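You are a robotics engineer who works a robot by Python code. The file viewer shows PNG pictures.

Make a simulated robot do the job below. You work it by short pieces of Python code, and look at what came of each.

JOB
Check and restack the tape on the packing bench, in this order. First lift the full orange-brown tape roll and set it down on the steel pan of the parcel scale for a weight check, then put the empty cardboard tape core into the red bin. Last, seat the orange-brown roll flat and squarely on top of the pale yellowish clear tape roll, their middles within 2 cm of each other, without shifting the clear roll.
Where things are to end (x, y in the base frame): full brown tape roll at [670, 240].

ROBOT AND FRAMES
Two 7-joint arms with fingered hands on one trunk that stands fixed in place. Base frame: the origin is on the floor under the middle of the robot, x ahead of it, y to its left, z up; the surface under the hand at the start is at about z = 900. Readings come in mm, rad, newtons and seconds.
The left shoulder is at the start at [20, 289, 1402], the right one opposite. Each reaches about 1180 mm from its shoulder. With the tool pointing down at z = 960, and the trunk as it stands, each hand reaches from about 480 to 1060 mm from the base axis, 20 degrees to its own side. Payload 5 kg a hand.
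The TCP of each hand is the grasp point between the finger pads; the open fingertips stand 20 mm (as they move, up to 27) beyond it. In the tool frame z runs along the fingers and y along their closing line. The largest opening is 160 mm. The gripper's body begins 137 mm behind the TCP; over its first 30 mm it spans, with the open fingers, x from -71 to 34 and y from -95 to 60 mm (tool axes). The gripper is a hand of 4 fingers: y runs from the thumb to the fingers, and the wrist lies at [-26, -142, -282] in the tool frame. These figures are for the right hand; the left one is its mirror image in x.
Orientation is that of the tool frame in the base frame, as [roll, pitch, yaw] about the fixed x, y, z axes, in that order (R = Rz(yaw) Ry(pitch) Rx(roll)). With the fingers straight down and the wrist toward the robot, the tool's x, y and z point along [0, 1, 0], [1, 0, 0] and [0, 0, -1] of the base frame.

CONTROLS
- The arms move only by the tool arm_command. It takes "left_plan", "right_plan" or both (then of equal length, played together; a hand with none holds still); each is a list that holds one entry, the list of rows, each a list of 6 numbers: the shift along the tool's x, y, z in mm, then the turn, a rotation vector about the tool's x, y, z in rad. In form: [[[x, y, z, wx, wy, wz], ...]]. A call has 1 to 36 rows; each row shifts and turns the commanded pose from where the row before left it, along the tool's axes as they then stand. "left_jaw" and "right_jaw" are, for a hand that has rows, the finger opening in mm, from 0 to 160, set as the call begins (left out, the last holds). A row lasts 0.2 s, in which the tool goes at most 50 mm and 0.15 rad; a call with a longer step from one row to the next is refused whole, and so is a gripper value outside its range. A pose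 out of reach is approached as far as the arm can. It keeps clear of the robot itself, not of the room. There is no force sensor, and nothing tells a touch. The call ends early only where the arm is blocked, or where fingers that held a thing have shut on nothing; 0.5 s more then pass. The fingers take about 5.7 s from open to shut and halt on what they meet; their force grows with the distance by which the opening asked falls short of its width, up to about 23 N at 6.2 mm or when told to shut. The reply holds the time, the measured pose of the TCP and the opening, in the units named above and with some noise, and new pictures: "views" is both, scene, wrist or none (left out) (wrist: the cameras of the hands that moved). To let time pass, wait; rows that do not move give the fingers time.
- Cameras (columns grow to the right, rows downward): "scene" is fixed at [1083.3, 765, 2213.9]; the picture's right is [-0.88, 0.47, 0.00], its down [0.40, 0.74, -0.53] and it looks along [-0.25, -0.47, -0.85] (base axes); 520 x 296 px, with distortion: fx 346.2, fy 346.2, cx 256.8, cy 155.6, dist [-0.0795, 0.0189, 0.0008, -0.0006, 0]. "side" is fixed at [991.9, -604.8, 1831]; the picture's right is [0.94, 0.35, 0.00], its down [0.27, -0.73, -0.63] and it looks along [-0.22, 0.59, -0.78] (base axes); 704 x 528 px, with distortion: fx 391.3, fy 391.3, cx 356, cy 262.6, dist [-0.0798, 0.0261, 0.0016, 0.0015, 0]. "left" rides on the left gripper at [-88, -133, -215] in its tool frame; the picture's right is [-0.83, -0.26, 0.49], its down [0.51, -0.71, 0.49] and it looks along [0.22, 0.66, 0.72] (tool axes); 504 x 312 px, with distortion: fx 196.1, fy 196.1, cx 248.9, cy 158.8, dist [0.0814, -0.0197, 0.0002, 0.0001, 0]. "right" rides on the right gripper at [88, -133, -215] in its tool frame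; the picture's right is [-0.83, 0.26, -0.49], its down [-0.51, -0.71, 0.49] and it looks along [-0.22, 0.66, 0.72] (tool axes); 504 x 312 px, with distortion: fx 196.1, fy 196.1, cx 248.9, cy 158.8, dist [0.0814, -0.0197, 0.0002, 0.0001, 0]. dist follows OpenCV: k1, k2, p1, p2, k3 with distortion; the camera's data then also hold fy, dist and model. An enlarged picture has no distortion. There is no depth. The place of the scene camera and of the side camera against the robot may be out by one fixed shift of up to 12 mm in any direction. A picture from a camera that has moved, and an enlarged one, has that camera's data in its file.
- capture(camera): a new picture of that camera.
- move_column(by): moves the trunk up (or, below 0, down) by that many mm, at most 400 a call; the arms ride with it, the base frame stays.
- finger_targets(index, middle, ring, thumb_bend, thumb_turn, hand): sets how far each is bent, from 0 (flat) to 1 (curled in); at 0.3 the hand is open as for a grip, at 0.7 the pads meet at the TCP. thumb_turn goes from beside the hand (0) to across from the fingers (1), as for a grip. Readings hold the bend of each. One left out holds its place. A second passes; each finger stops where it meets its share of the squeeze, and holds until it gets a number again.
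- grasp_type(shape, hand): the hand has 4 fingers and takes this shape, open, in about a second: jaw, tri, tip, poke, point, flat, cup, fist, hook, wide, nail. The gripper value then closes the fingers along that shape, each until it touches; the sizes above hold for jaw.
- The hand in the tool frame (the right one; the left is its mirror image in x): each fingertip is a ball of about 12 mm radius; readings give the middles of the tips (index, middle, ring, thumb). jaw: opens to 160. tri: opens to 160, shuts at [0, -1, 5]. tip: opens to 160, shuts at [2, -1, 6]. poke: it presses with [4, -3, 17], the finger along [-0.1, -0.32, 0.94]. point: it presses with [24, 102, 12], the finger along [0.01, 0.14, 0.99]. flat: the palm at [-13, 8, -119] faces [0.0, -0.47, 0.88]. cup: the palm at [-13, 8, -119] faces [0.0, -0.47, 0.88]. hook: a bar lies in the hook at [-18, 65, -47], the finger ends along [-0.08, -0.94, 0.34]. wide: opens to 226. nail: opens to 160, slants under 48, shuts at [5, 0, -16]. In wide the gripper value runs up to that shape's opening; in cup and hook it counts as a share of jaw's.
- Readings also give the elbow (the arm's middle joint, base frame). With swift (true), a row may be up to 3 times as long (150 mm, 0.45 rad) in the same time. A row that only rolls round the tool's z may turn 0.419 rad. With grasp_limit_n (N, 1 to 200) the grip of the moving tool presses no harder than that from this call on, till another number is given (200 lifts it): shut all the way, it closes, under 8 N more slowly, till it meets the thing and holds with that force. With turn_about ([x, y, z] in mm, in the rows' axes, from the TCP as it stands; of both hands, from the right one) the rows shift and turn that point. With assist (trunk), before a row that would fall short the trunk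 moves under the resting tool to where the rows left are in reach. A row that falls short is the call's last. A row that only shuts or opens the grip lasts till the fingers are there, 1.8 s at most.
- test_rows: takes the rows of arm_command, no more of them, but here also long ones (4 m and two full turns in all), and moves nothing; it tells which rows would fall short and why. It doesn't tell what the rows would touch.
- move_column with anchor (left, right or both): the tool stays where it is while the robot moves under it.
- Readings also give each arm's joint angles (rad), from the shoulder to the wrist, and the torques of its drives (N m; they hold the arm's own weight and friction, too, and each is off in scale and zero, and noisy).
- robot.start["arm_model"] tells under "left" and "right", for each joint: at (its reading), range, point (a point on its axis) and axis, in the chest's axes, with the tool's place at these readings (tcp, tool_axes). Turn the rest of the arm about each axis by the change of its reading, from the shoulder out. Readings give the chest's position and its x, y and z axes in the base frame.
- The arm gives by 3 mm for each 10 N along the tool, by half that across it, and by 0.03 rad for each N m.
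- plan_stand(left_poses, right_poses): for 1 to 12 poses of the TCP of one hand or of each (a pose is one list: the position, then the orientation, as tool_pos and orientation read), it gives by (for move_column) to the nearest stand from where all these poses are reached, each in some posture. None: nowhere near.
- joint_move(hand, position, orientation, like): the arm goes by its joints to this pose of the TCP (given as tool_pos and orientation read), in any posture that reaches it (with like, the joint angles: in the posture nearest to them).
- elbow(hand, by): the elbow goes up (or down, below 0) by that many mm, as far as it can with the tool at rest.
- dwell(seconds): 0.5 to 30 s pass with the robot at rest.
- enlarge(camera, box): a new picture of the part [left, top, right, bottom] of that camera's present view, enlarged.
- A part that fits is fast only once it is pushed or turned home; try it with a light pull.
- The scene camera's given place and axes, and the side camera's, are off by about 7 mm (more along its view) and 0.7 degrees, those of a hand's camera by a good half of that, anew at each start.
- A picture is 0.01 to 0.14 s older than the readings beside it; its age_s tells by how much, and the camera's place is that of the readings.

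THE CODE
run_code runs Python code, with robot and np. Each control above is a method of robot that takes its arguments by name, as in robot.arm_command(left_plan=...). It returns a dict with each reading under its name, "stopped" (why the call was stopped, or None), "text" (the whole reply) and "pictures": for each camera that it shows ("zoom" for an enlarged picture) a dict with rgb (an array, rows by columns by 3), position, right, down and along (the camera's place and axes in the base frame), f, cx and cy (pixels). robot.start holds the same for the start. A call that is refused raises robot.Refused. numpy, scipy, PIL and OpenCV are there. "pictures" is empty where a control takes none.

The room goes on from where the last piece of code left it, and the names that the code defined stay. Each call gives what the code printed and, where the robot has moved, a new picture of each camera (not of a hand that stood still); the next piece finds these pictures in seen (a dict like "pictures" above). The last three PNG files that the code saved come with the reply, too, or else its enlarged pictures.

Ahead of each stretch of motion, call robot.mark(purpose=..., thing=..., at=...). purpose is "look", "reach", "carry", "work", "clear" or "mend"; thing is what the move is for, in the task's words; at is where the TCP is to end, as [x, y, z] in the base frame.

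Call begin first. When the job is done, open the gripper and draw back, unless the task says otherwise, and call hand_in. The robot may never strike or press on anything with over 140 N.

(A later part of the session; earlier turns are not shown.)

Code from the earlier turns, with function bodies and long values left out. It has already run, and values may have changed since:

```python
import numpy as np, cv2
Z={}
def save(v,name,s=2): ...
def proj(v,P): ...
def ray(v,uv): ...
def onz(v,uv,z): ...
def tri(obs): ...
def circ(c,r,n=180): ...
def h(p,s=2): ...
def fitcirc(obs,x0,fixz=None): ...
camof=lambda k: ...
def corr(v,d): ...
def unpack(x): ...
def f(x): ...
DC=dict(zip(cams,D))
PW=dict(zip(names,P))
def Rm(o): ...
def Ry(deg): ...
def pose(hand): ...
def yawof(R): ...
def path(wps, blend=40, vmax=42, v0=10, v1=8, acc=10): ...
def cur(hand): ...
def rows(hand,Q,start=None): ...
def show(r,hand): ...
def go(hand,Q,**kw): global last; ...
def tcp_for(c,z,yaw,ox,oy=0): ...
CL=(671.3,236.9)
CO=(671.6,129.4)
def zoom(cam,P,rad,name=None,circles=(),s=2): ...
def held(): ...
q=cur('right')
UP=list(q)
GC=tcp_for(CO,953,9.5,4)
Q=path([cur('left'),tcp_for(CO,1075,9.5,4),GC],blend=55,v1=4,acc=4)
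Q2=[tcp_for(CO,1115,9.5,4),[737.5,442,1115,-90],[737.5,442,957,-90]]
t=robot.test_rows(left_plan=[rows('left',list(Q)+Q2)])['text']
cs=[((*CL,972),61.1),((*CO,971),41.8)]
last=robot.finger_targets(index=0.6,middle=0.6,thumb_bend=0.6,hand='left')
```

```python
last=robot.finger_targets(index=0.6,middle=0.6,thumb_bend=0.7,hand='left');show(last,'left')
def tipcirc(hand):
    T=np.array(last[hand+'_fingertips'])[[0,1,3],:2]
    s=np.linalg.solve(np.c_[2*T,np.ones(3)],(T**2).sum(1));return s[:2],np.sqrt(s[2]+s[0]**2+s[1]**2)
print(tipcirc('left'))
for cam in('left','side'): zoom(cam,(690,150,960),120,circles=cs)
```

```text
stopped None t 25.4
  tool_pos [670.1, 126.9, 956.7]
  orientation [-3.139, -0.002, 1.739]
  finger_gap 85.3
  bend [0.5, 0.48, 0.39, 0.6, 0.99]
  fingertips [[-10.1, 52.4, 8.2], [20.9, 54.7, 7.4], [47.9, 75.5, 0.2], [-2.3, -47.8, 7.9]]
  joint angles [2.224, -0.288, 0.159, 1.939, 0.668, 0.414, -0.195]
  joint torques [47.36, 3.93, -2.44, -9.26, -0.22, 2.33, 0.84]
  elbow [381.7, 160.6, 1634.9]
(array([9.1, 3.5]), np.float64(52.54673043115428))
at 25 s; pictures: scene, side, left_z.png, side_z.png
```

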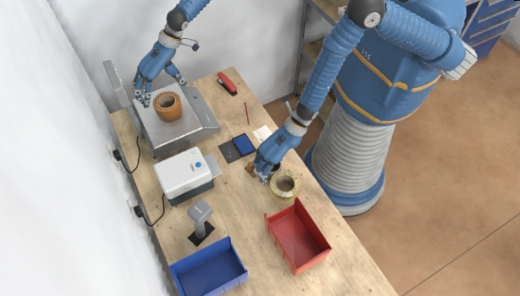

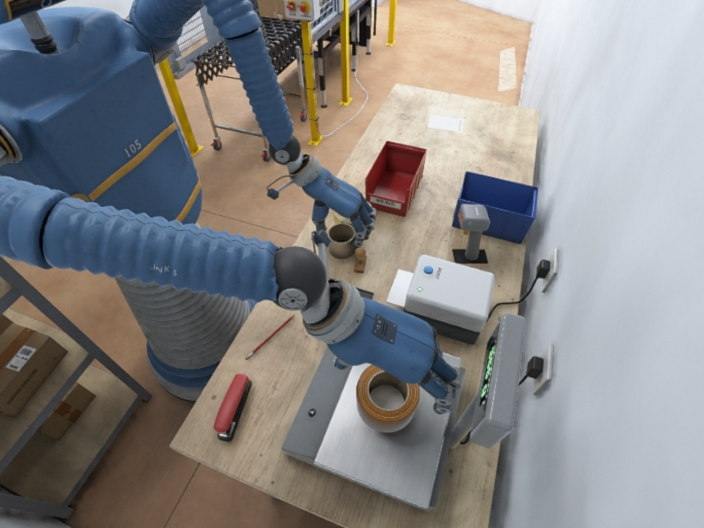

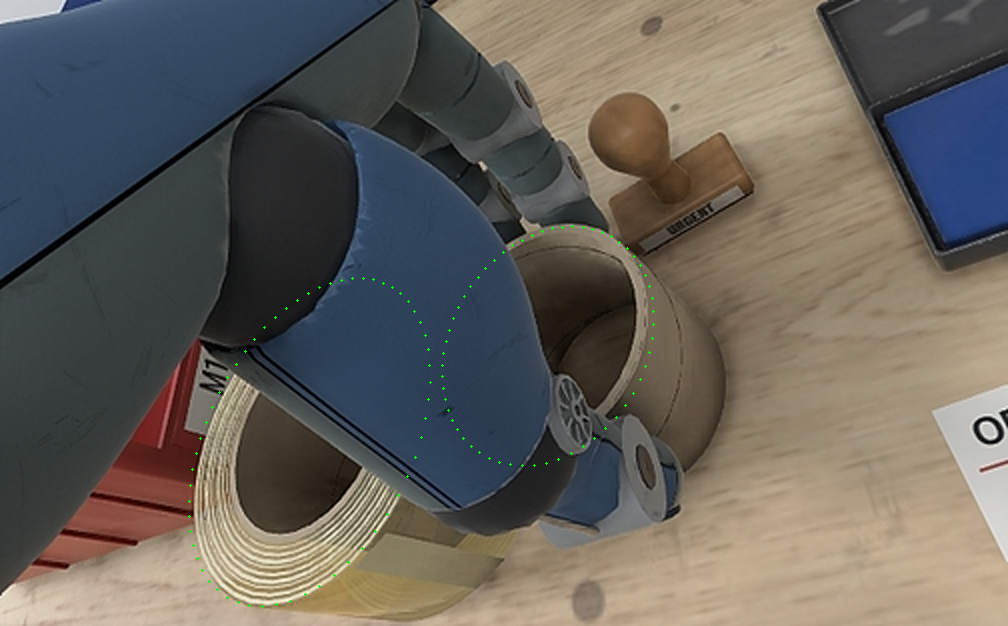

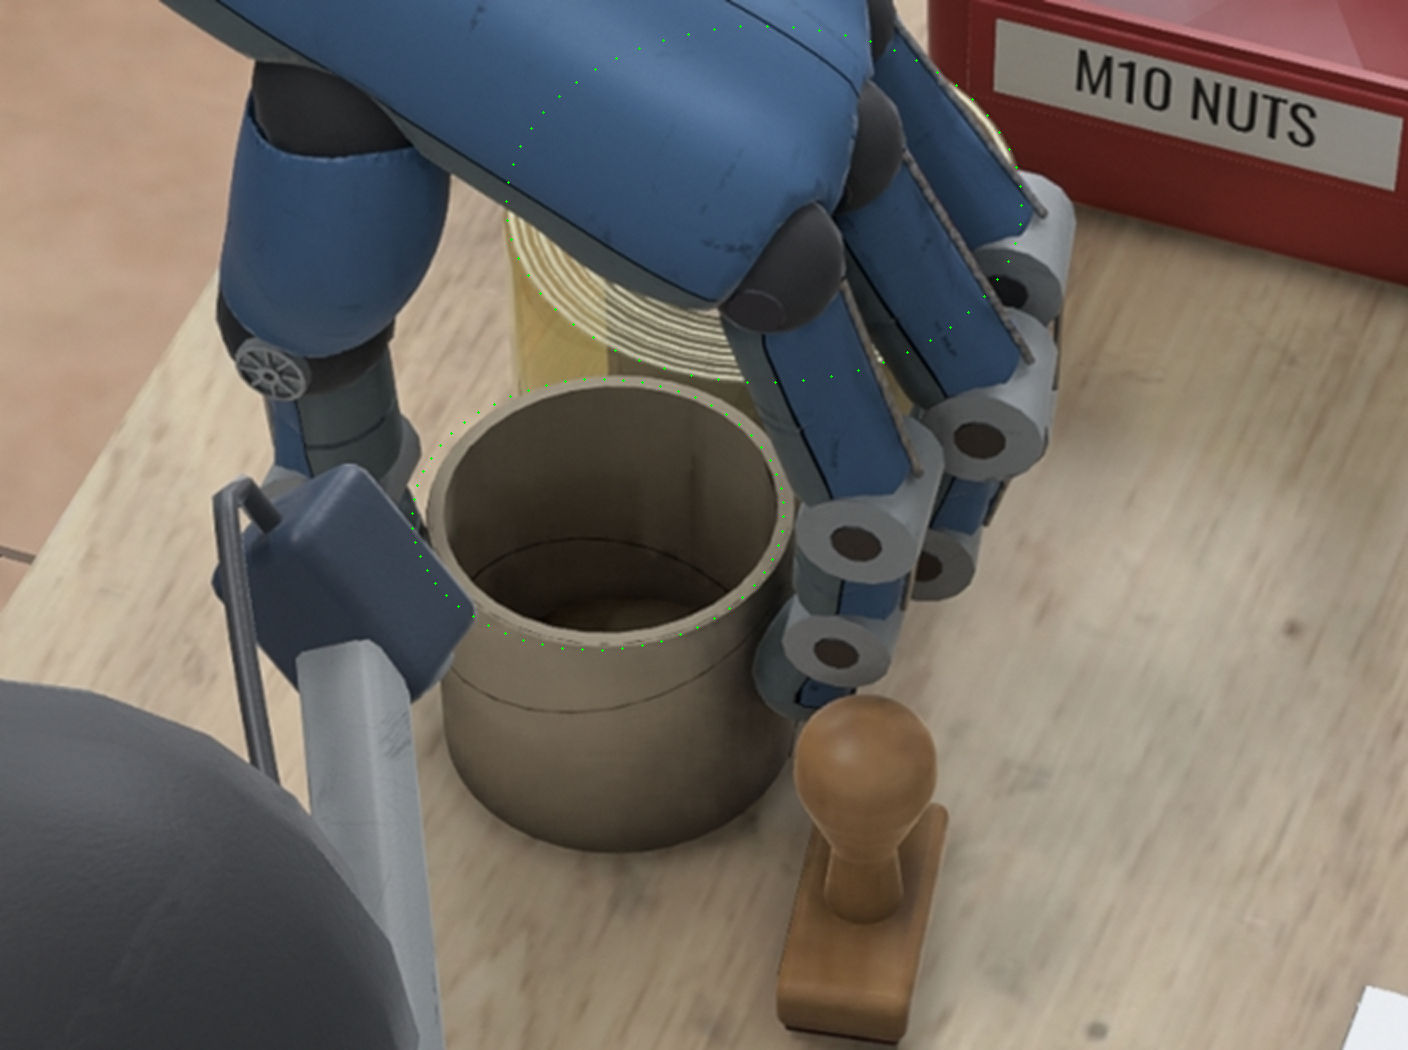

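```python
BIN=[737.5,444,958,-90]
Q=path([cur('left'),[672,118,1098,9.5],[737.5,444,1130,-90],[737.5,444,1098,-90]],blend=[50,32],vmax=42,v0=5,v1=8,acc=5)
print(len(Q));print(Q)
t=robot.test_rows(left_plan=[rows('left',list(Q)+[BIN])])['text'];print(t)
if t.startswith('every row'):
    robot.mark(purpose='carry',thing='empty cardboard tape core into the red bin',at=BIN[:3])
    go('left',Q)
def heldc():
    p,R=pose('left');return p+R@np.array([3,4.5,56])
c=heldc();print(c,tipcirc('left'))
cs2=[((c[0],c[1],c[2]+70.5),41.8),(c,41.8),((c[0],c[1],903),41.8),((*CL,972),61.1)]
for cam in('left','side','scene'): zoom(cam,(745,420,1030),190,circles=cs2)
```

```text
23
[[ 672.2  125.1  960.2    9.5]
 [ 672.2  124.5  972.1    9.5]
 [ 672.2  123.6  988.7    9.5]
 [ 672.2  122.5 1010.1    9.5]
 [ 672.1  121.2 1036.1    9.5]
 [ 672.3  120.9 1066.9    9.1]
 [ 675.3  134.6 1096.3    4.5]
 [ 680.1  158.1 1101.9   -2.8]
 [ 684.9  182.4 1104.3  -10.2]
 [ 689.8  206.7 1106.7  -17.6]
 [ 694.7  231.  1109.1  -25. ]
 [ 699.6  255.3 1111.5  -32.4]
 [ 704.5  279.6 1113.9  -39.8]
 [ 709.4  303.9 1116.3  -47.3]
 [ 714.2  328.2 1118.6  -54.7]
 [ 719.1  352.5 1121.   -62.1]
 [ 723.7  375.4 1123.3  -69.1]
 [ 727.8  395.5 1125.2  -75.2]
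 [ 731.2  412.8 1126.9  -80.5]
 [ 734.1  427.2 1128.2  -84.9]
 [ 736.5  438.9 1122.1  -88.4]
 [ 737.4  443.4 1108.1  -89.8]
 [ 737.5  444.  1098.   -90. ]]
every row is in reach
left fingertips at the last pose, as now bent (base frame): [[725.0, 391.0, 951.0], [757.0, 388.0, 951.0], [784.0, 368.0, 959.0], [733.0, 491.0, 951.0]]
stopped None t 30.6
  tool_pos [736.0, 447.1, 1097.3]
  orientation [3.139, 0.002, 0.003]
  finger_gap 85.3
  bend [0.5, 0.48, 0.39, 0.61, 0.99]
  fingertips [[-10.1, 52.4, 8.2], [20.9, 54.7, 7.4], [47.9, 75.5, 0.2], [-2.3, -47.8, 7.9]]
  joint angles [2.039, 0.614, 0.358, 1.002, 0.019, -1.258, -1.911]
  joint torques [57.42, -8.3, 18.48, -13.21, 3.86, -1.16, 0.66]
  elbow [365.9, 537.4, 1540.8]
  cmd [ 737.5  444.  1098.   -90. ]
[ 738.9  442.5 1041.3] (array([9.1, 3.5]), np.float64(52.54673043115428))
at 31 s; pictures: scene, left, side, left_z.png, side_z.png, scene_z.png
```

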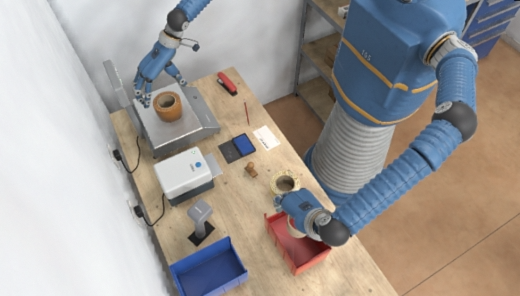

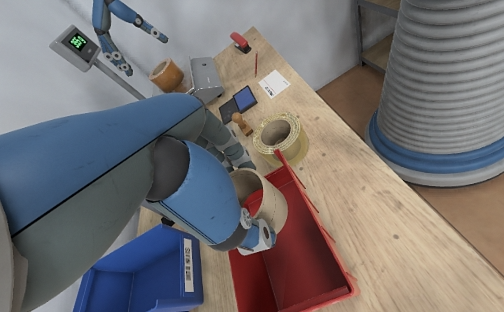

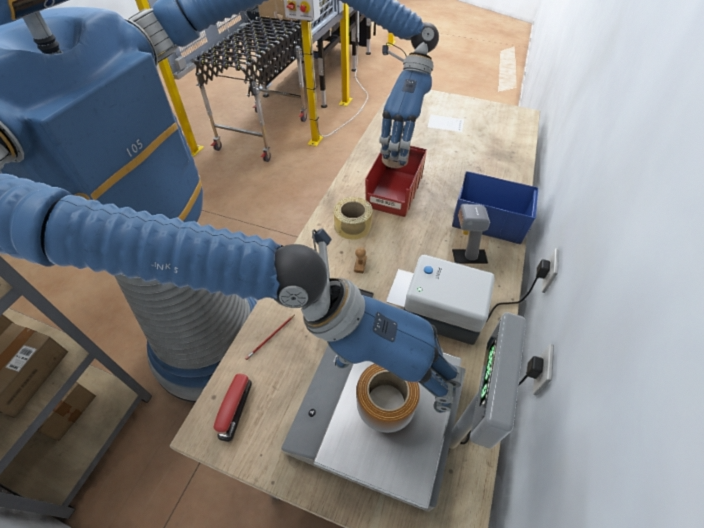

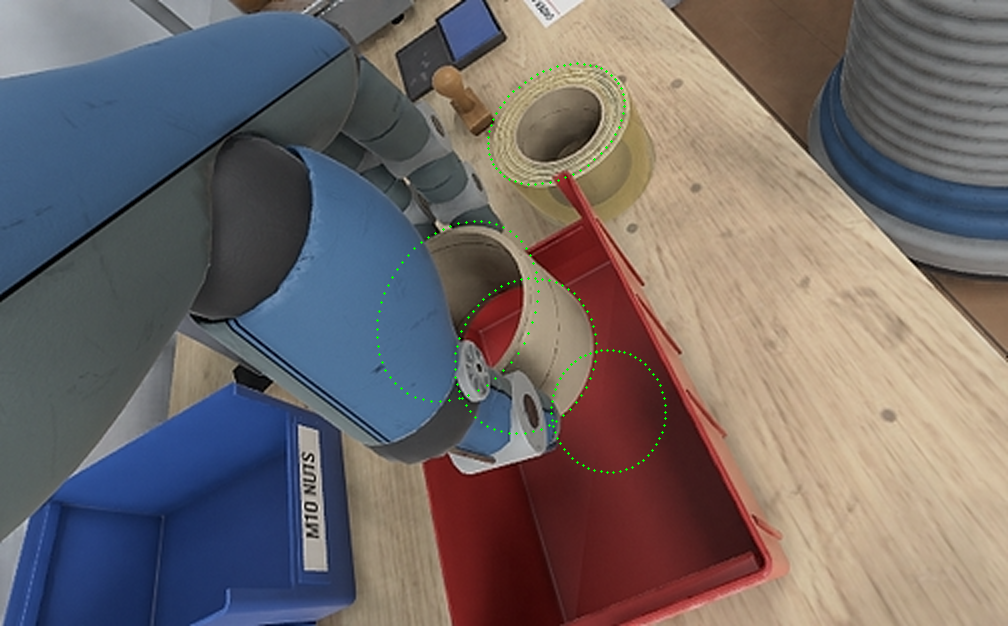

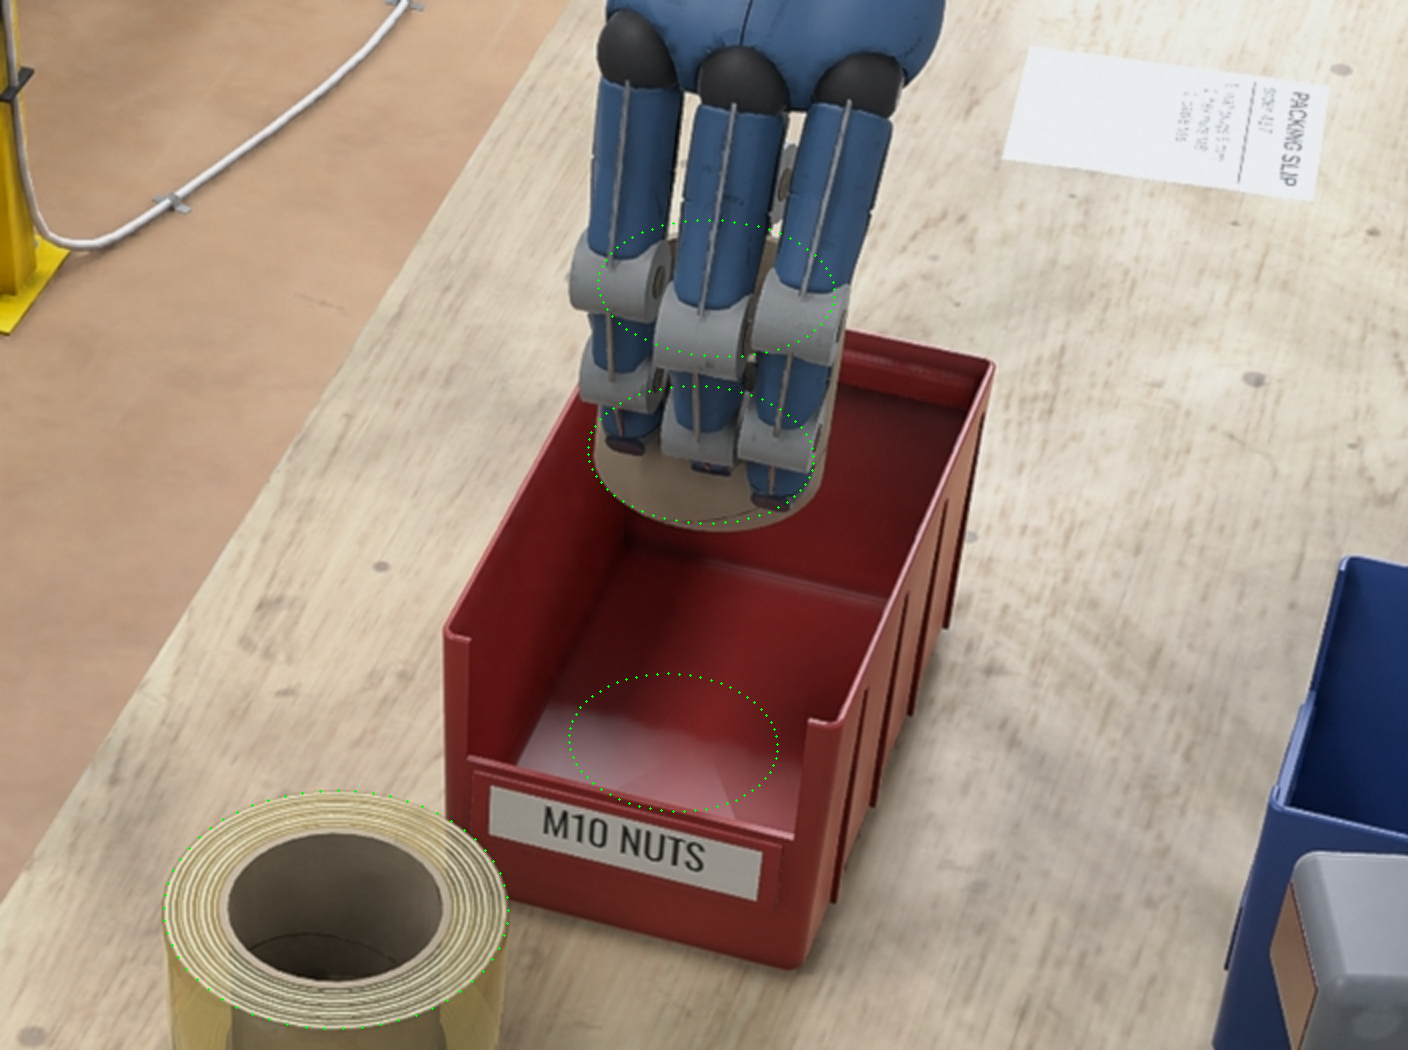

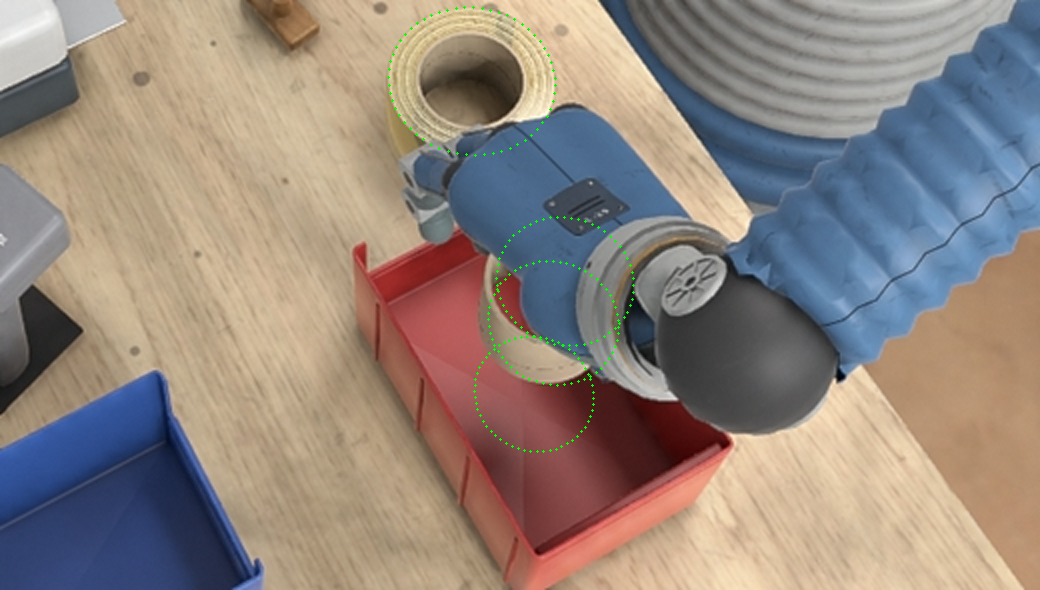

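```python
BIN=[737.5,445,959.5,-90]
go('left',path([cur('left'),BIN],v0=10,v1=2,acc=4))
c=heldc();print(c,tipcirc('left'))
cs2=[((c[0]+4,c[1],c[2]+70.5),41.8),((c[0]+4,c[1],c[2]),41.8),((*CL,972),61.1)]+[(PW[k],1) for k in('b1','b2','b3','b4')]
for cam in('left','side','scene'): zoom(cam,(745,440,960),150,circles=cs2)
```

```text
stopped None t 33.2
  tool_pos [737.9, 446.6, 961.3]
  orientation [-3.141, 0.0, 0.004]
  finger_gap 85.3
  bend [0.5, 0.48, 0.39, 0.61, 0.99]
  fingertips [[-10.1, 52.4, 8.2], [20.9, 54.7, 7.4], [47.9, 75.5, 0.2], [-2.3, -47.8, 7.9]]
  joint angles [1.796, 0.6, 0.419, 0.906, 0.052, -1.166, -2.019]
  joint torques [57.19, -3.76, 16.79, -11.81, 3.47, -1.28, 0.8]
  elbow [393.9, 528.3, 1454.5]
  cmd [737.5 445.  959.5 -90. ]
[740.9 442.1 905.3] (array([9.1, 3.5]), np.float64(52.54673043115428))
at 33 s; pictures: scene, left, side, left_z.png, side_z.png, scene_z.png
```

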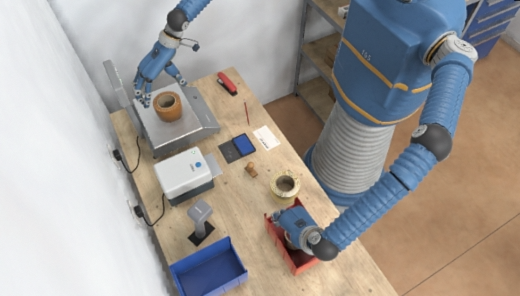

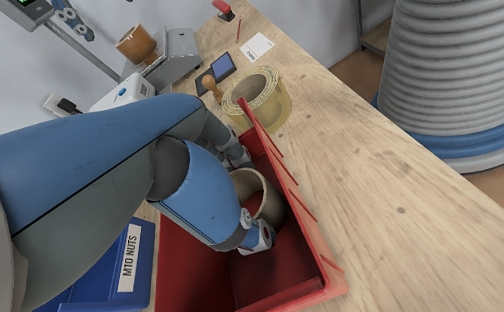

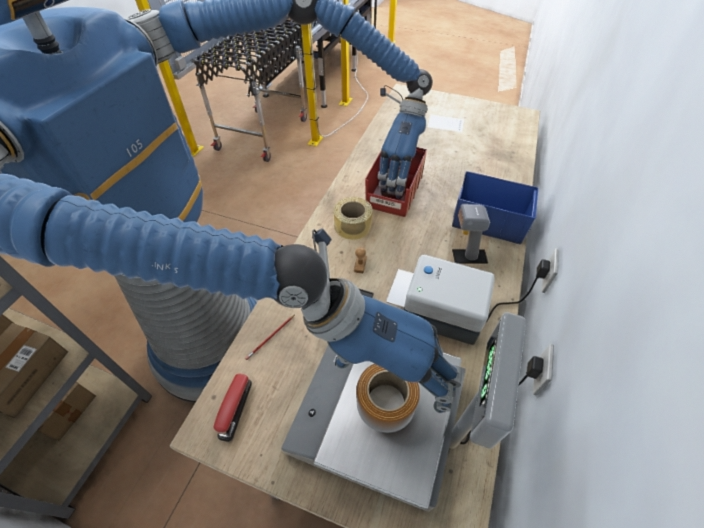

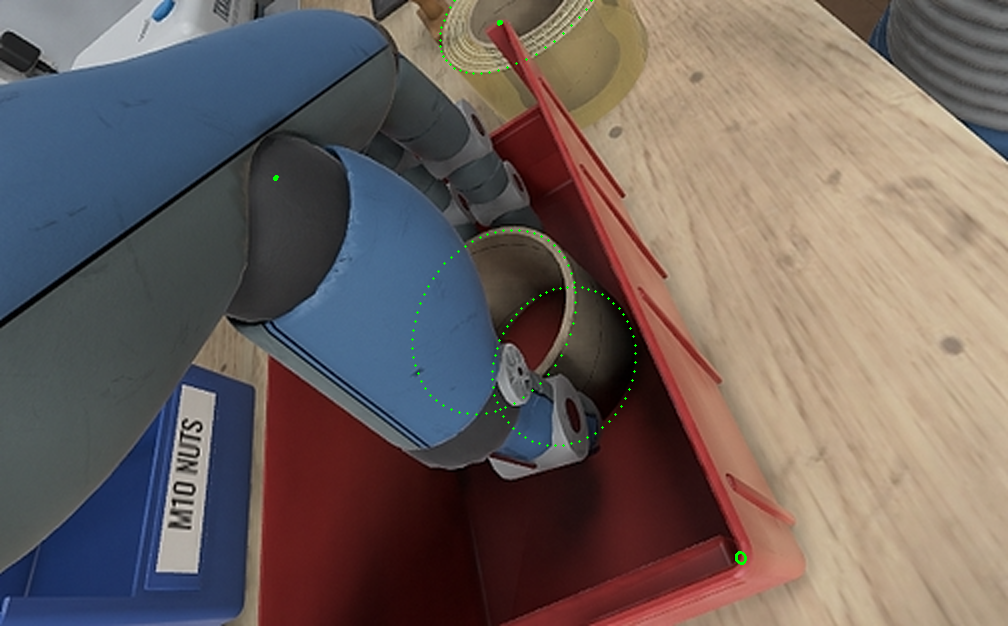

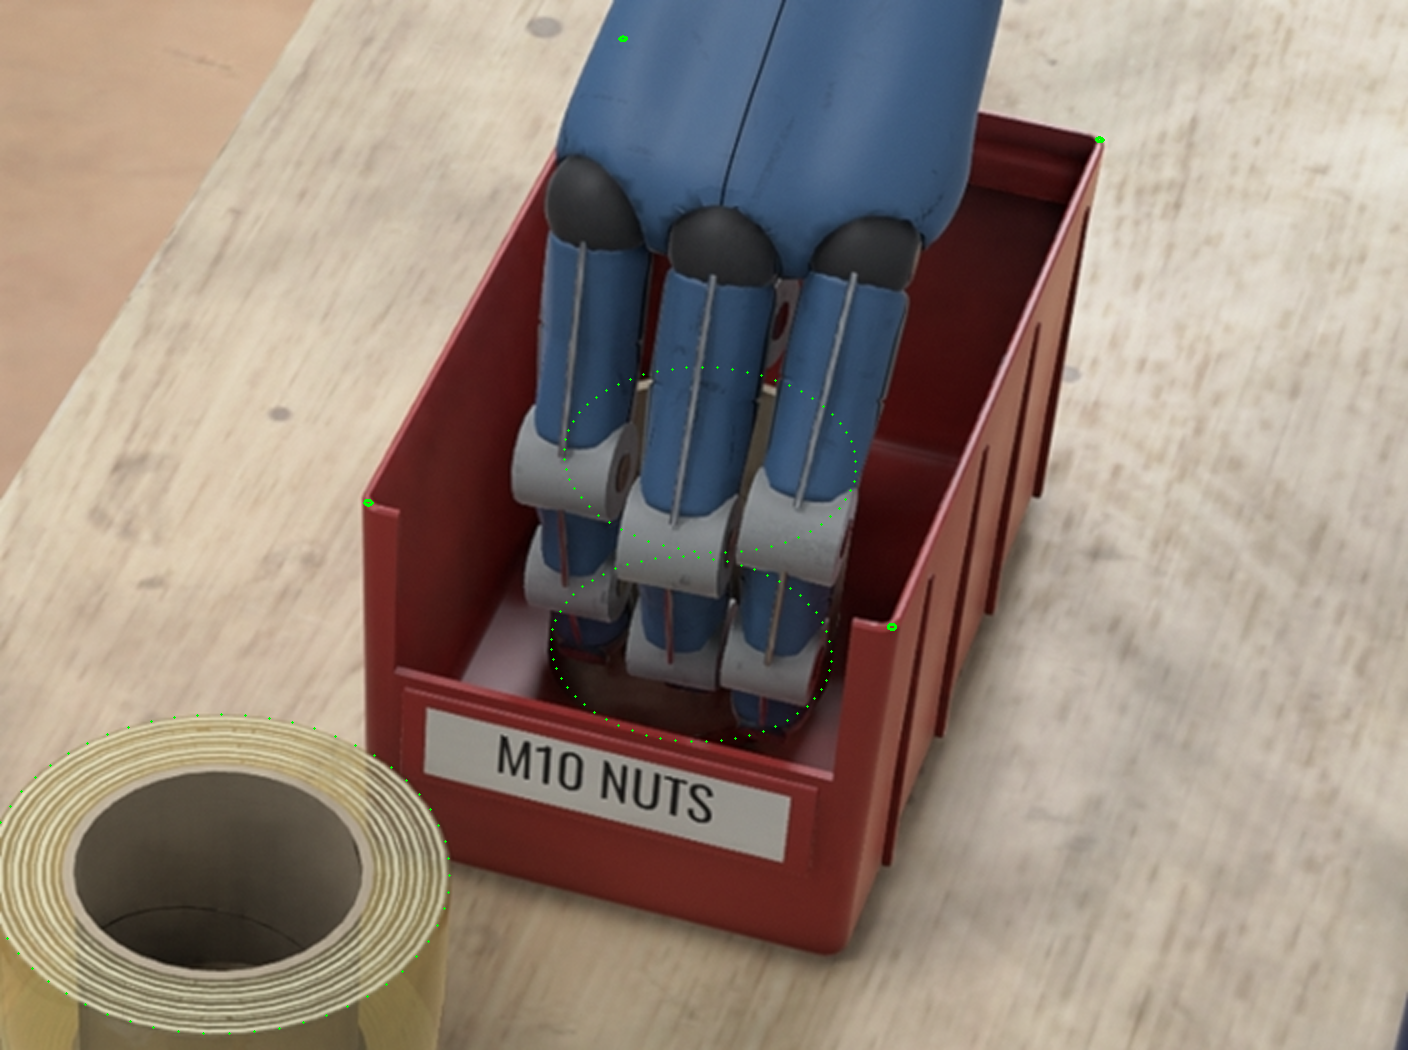

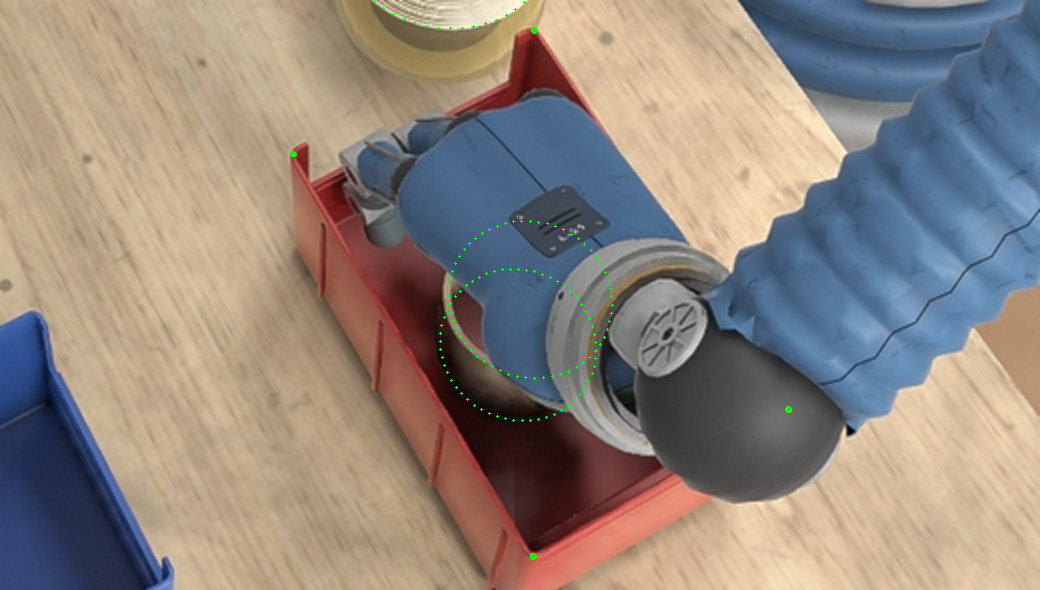

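```python
q=cur('left');q[2]-=1.5
go('left',[q])
PARK=[640,560,1170,-70]
robot.mark(purpose='clear',thing='empty cardboard tape core in the red bin',at=PARK[:3])
last=robot.finger_targets(index=0.41,middle=0.41,thumb_bend=0.42,hand='left');show(last,'left')
B2=(951.5,-318)
cs3=[((*B2,1074.3),61.2),((*B2,1002.8),61.2)]
zoom('left',(745,440,960),150,circles=cs2)
Z['p_scene']=zoom('scene',(*B2,1050),100,circles=cs3);Z['p_side']=zoom('side',(*B2,1050),100,circles=cs3)
```

```text
stopped None t 33.5
  tool_pos [737.7, 446.6, 961.0]
  orientation [-3.139, 0.0, 0.004]
  finger_gap 85.3
  bend [0.5, 0.48, 0.39, 0.61, 0.99]
  fingertips [[-10.1, 52.4, 8.2], [20.9, 54.7, 7.4], [47.9, 75.5, 0.2], [-2.3, -47.8, 7.9]]
  joint angles [1.796, 0.6, 0.419, 0.909, 0.052, -1.162, -2.021]
  joint torques [55.77, -4.33, 15.53, -12.2, 3.24, -1.13, 0.63]
  elbow [396.2, 530.5, 1456.8]
  cmd [737.5 445.  958.  -90. ]
stopped None t 35.4
  tool_pos [736.4, 444.1, 960.1]
  orientation [-3.142, 0.001, 0.001]
  finger_gap 125.8
  bend [0.41, 0.41, 0.39, 0.42, 1.0]
  fingertips [[-10.1, 69.7, 7.0], [20.4, 70.2, 6.5], [47.9, 75.5, 0.2], [2.1, -69.6, 5.0]]
  joint angles [1.799, 0.602, 0.419, 0.918, 0.051, -1.157, -2.019]
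  joint torques [58.07, -3.7, 16.87, -12.94, 3.43, -1.48, 0.73]
  elbow [393.8, 531.1, 1455.5]
at 35 s; pictures: scene, left, side, left_z.png, scene_z.png, side_z.png
```

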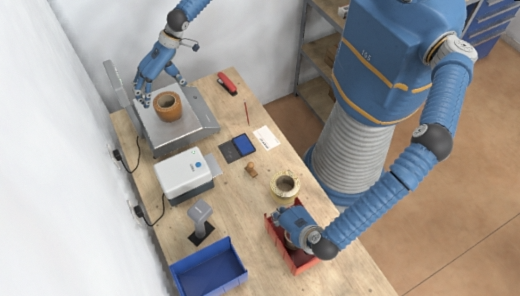

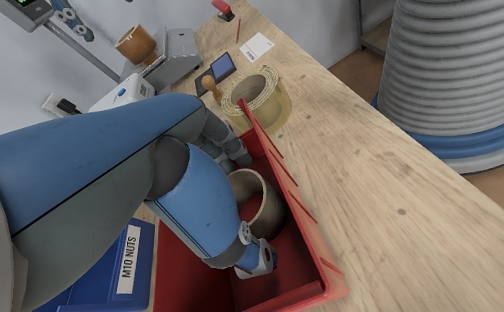

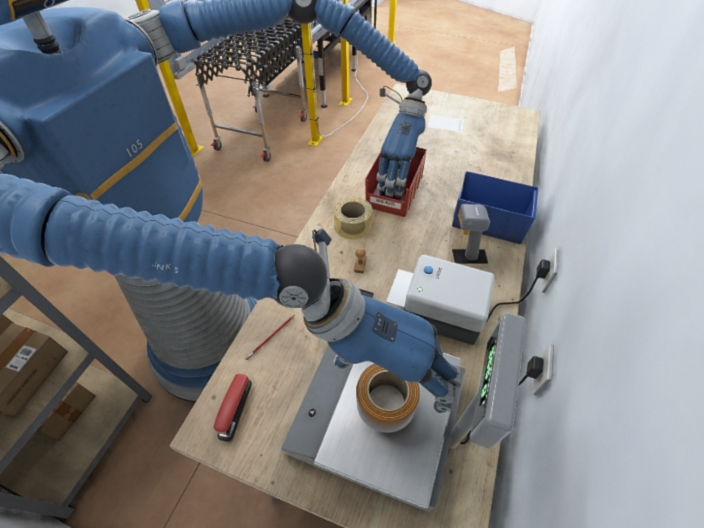

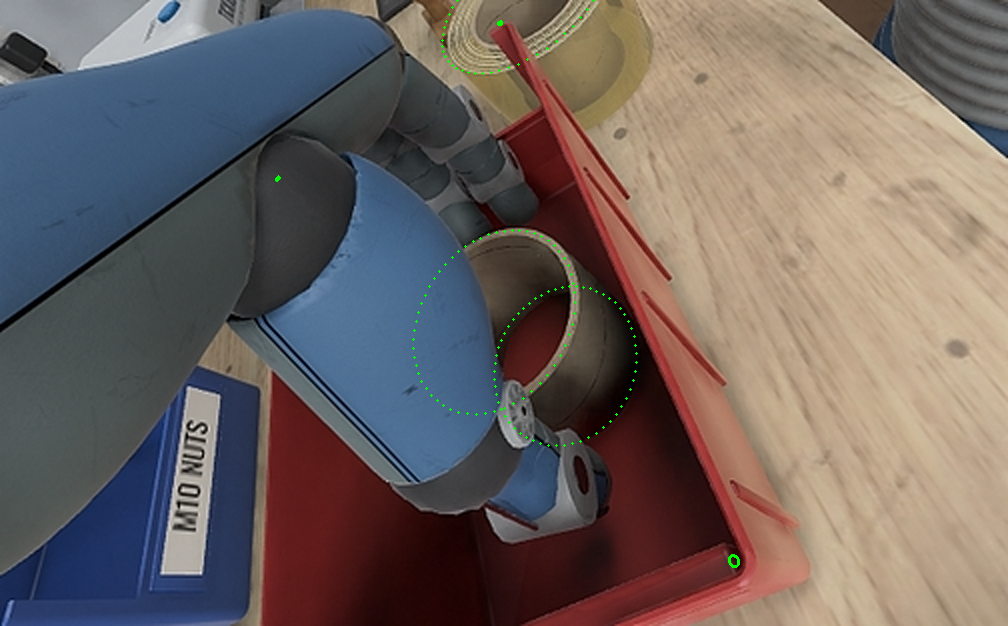

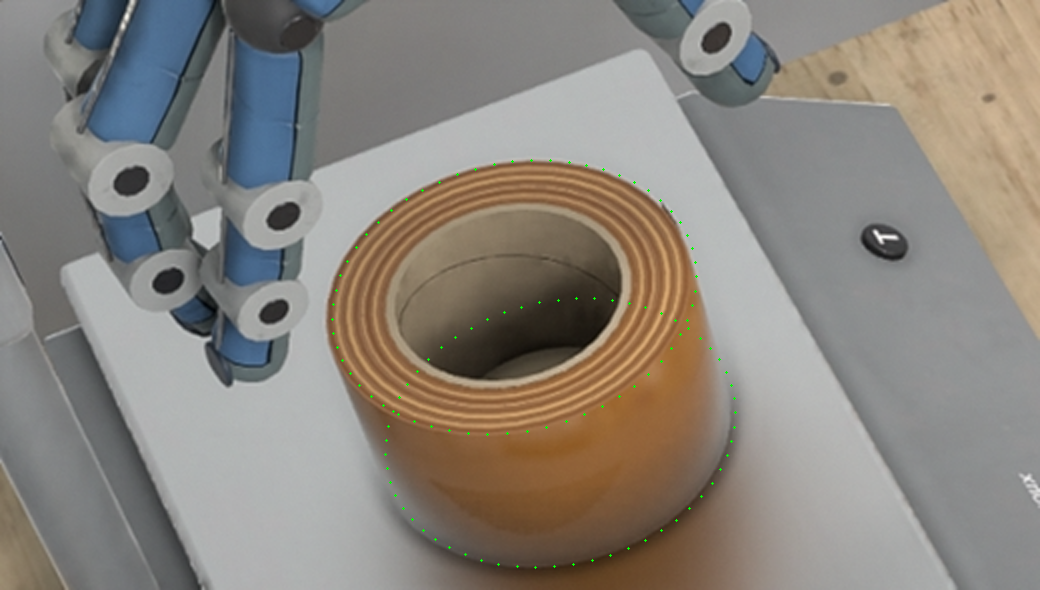

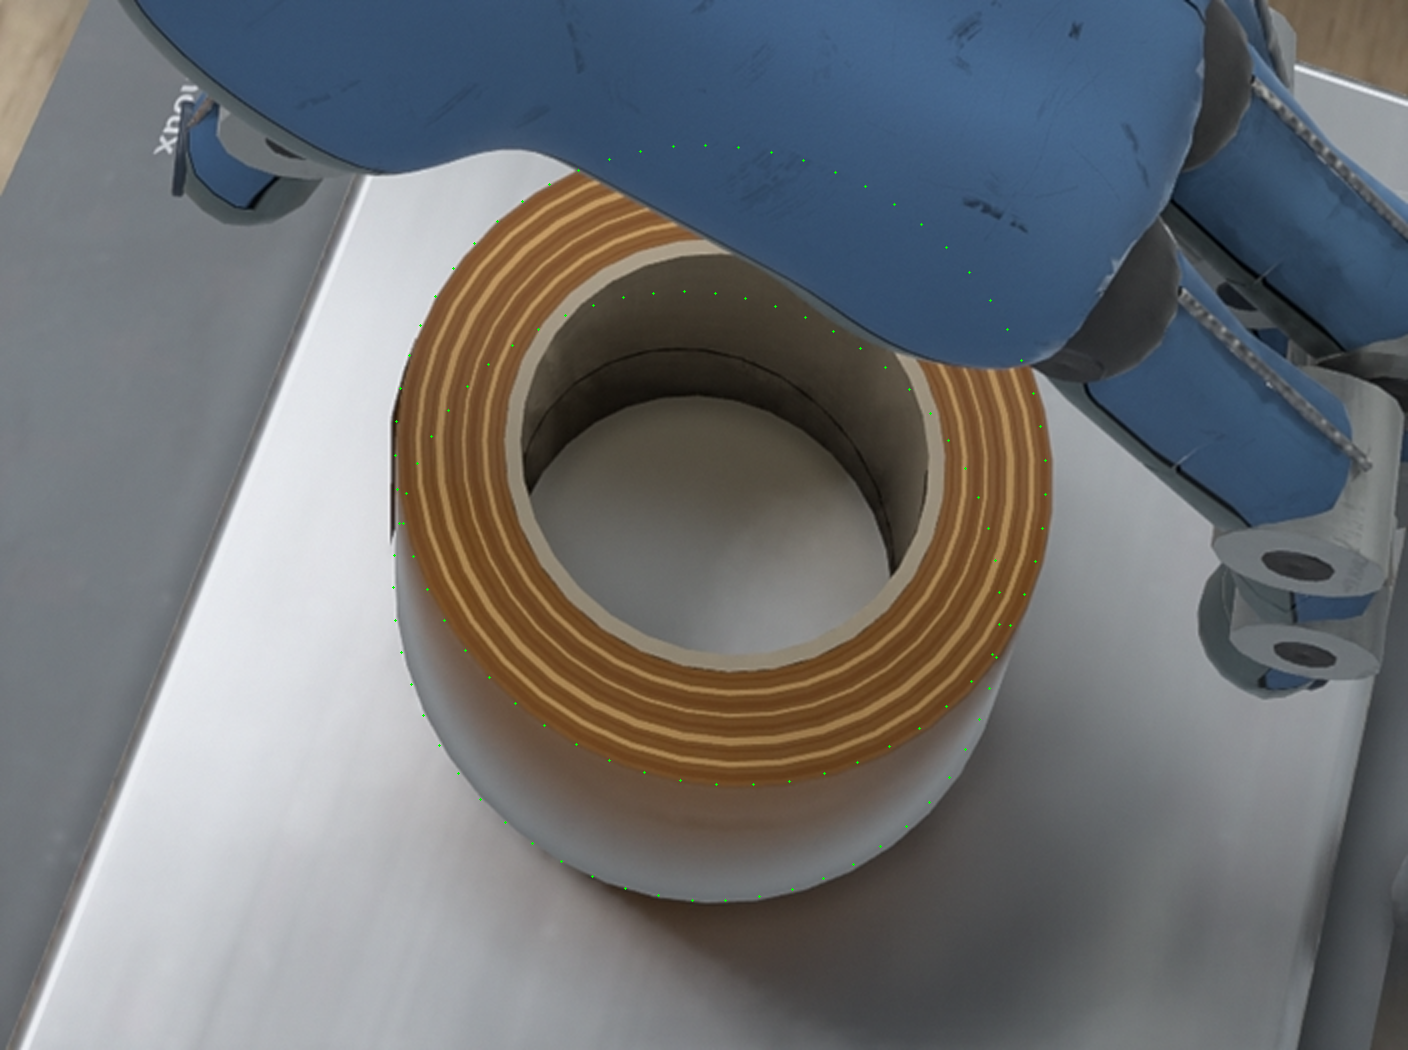

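```python
Q=path([cur('left'),[737.5,445,1110,-90],PARK],blend=50,v0=8,v1=8,acc=6)
t=robot.test_rows(left_plan=[rows('left',Q)])['text'];print(len(Q),t)
assert t.startswith('every row')
r=go('left',Q);assert r['stopped'] is None
B2=(952.5,-318)
G=tcp_for(B2,1052,8,-6);G[0]+=1.5;G[1]+=1.5
robot.mark(purpose='reach',thing='full orange-brown tape roll on the scale pan',at=[float(a) for a in G[:3]])
r=go('right',path([cur('right'),G],v0=8,v1=4,acc=5));assert r['stopped'] is None
p,R=pose('right');off=R.T@(np.array([*B2,1002.8])-p);print('roll in tool',off)
if abs(off[0]+6)<5 and abs(off[1])<5:
    go('right',[cur('right')],right_jaw=0,grasp_limit_n=200);print(tipcirc('right'))
cs3=[((*B2,1074.3),61.2),((*B2,1002.8),61.2)]
zoom('side',(745,400,960),170,circles=cs2)
zoom('scene',(*B2,1050),110,circles=cs3);zoom('right',(*B2,1050),120,circles=cs3);
```

```text
12 every row is in reach
left fingertips at the last pose, as now bent (base frame): [[653.0, 490.0, 1165.0], [681.0, 500.0, 1165.0], [709.0, 505.0, 1171.0], [616.0, 626.0, 1166.0]]
stopped None t 38.3
  tool_pos [638.4, 560.7, 1169.2]
  orientation [3.139, 0.002, 0.35]
  finger_gap 125.3
  bend [0.41, 0.41, 0.39, 0.42, 1.0]
  fingertips [[-10.1, 69.7, 7.0], [20.4, 70.2, 6.5], [47.9, 75.5, 0.2], [2.1, -69.6, 5.0]]
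  joint angles [2.489, 0.859, 0.075, 1.347, -0.066, -1.086, -1.7]
  joint torques [42.38, -18.86, 23.48, -12.63, 4.01, -0.56, 0.61]
  elbow [227.8, 625.0, 1614.4]
  cmd [ 640.  560. 1170.  -70.]
stopped None t 40.9
  tool_pos [950.5, -313.3, 1055.7]
  orientation [-3.142, 0.004, 1.712]
  finger_gap 159.1
  bend [0.3, 0.3, 0.3, 0.3, 0.97]
  fingertips [[11.7, 90.8, 5.1], [-18.4, 92.5, 5.8], [-47.2, 92.9, 0.7], [-0.1, -93.1, 3.0]]
  joint angles [1.847, 0.44, 0.745, 1.007, -1.159, -0.524, 0.339]
  joint torques [47.08, -1.53, 16.21, -16.66, -0.21, 4.14, 0.08]
  elbow [423.6, -457.8, 1492.7]
  cmd [ 953.2 -310.6 1052.     8. ]
roll in tool [-4.7  1.3 52.9]
stopped None t 43.5
  tool_pos [950.6, -313.4, 1055.5]
  orientation [-3.137, 0.003, 1.712]
  finger_gap 127.3
  bend [0.36, 0.41, 0.4, 0.4, 0.99]
  fingertips [[10.0, 78.0, 9.6], [-19.9, 70.2, 6.0], [-48.9, 74.2, -0.1], [1.2, -69.6, 6.2]]
  joint angles [1.845, 0.438, 0.747, 1.002, -1.157, -0.531, 0.333]
  joint torques [47.93, -1.0, 16.08, -16.22, -0.3, 4.54, 0.19]
  elbow [423.6, -457.8, 1492.7]
  cmd [ 953.2 -310.6 1052.     8. ]
(array([13.4,  3.7]), np.float64(74.34348168835486))
at 44 s; pictures: scene, right, left, side, side_z.png, scene_z.png, right_z.png
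```

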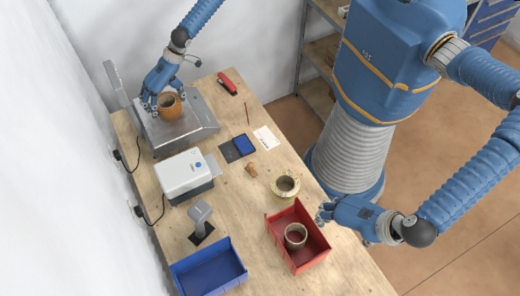

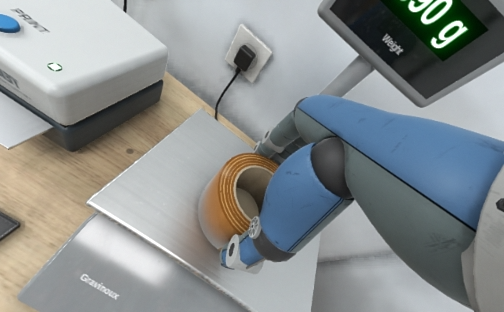

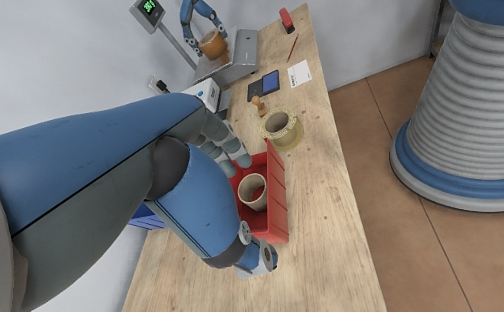

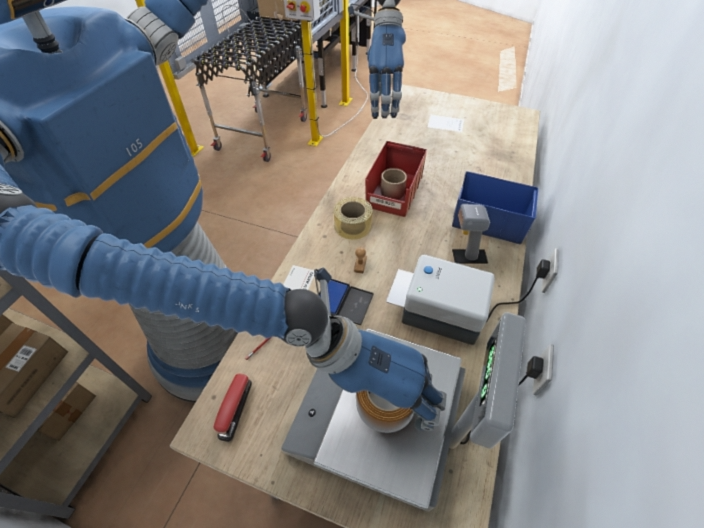

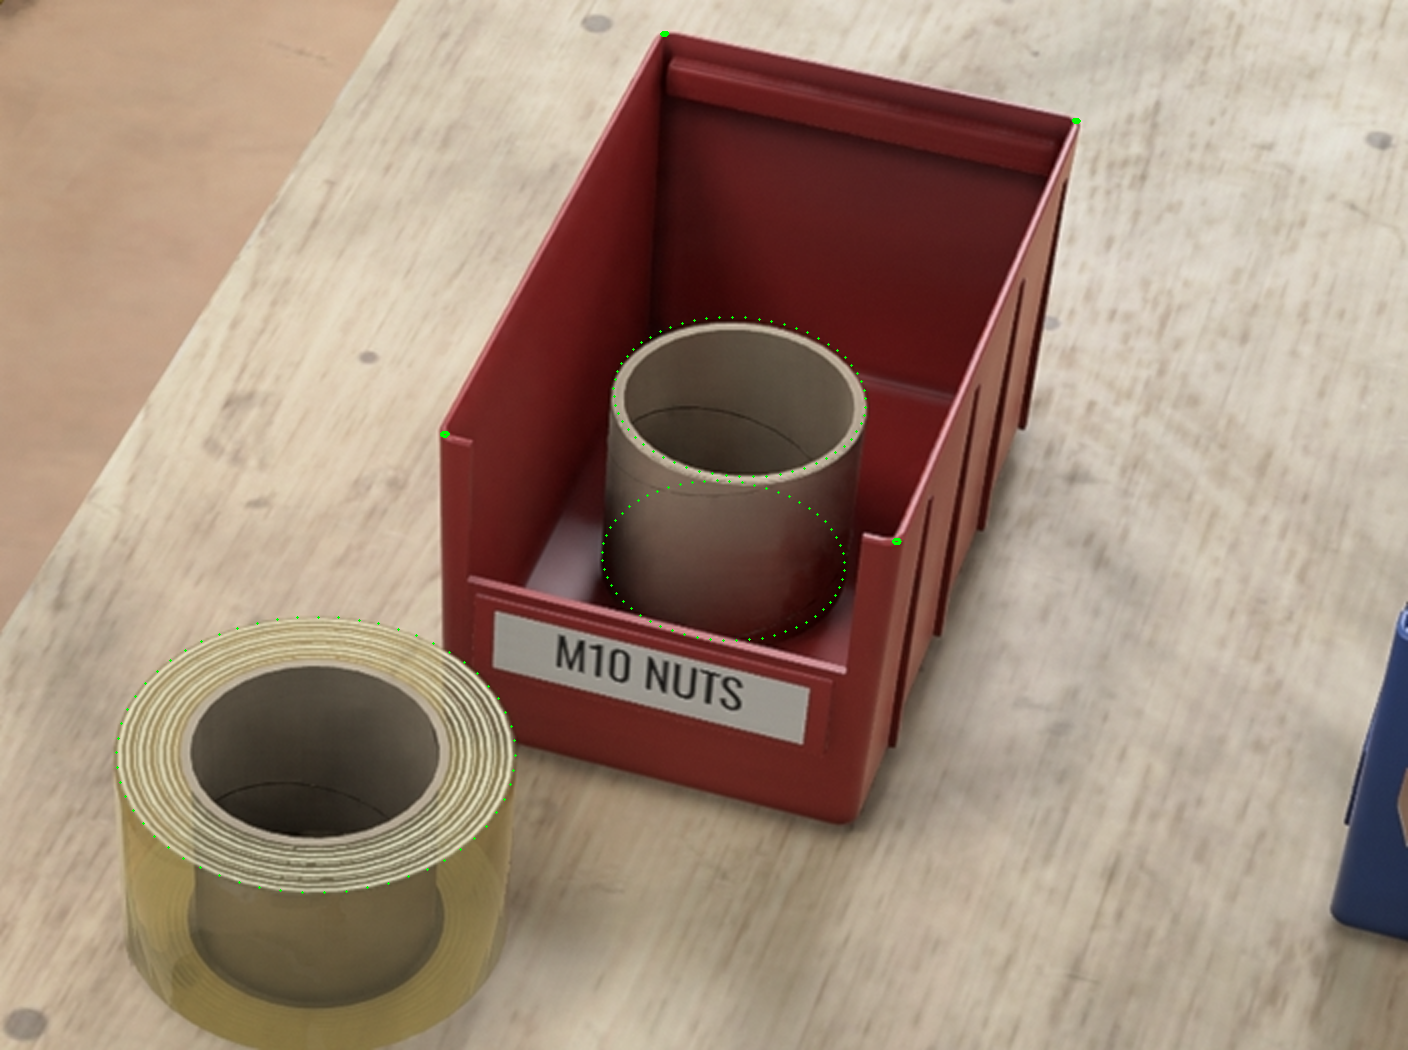

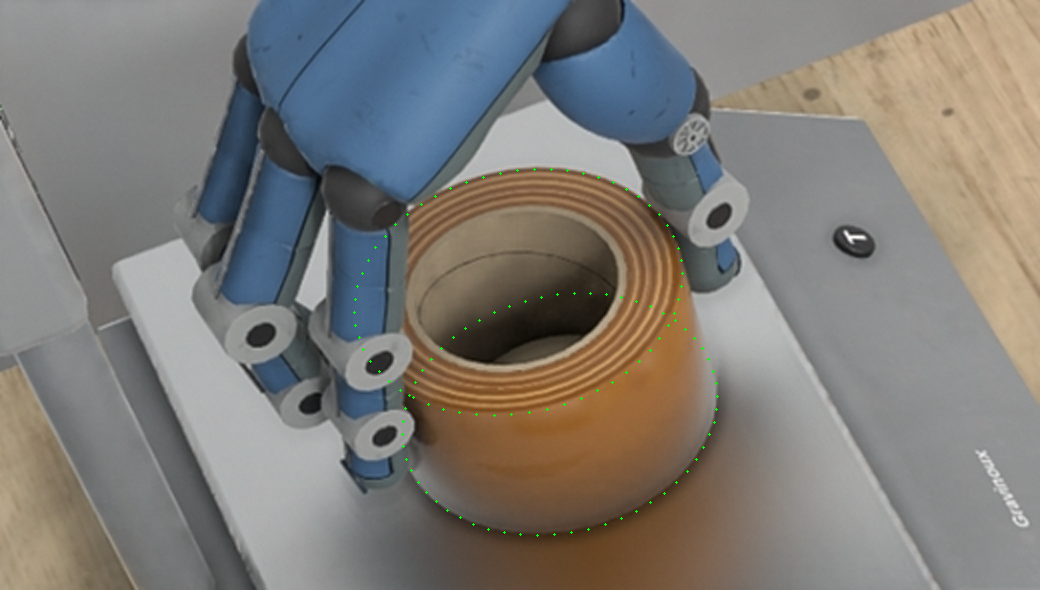

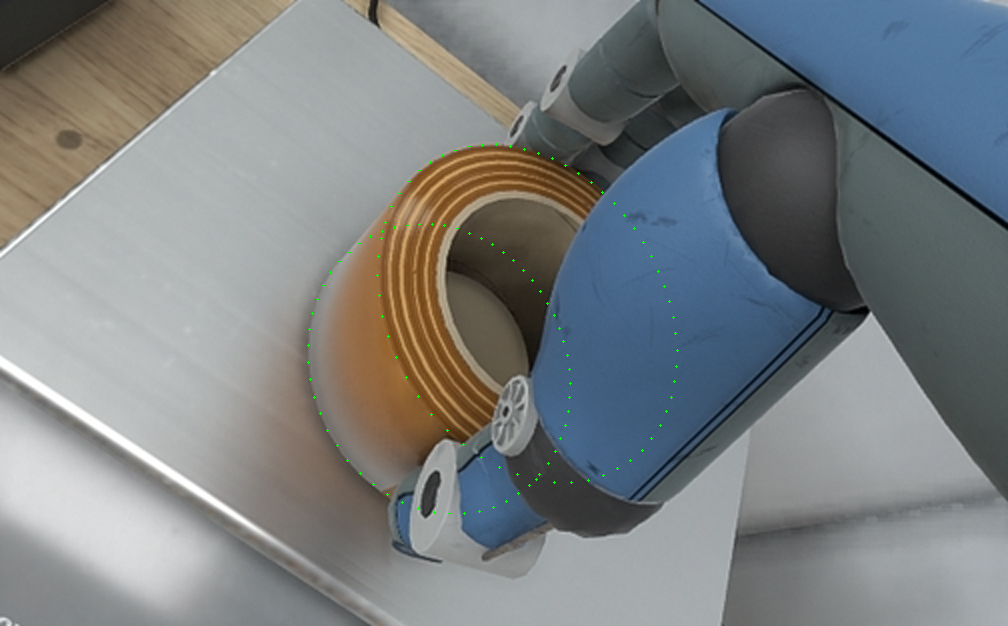

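```python
r=robot.capture(camera='left');print(r['text'])
zoom('left',(970,-318,1070),110);zoom('scene',(1015,-295,1065),60);zoom('right',(1015,-295,1065),60);
```

```text
taken
at 44 s; pictures: left_z.png, scene_z.png, right_z.png
```

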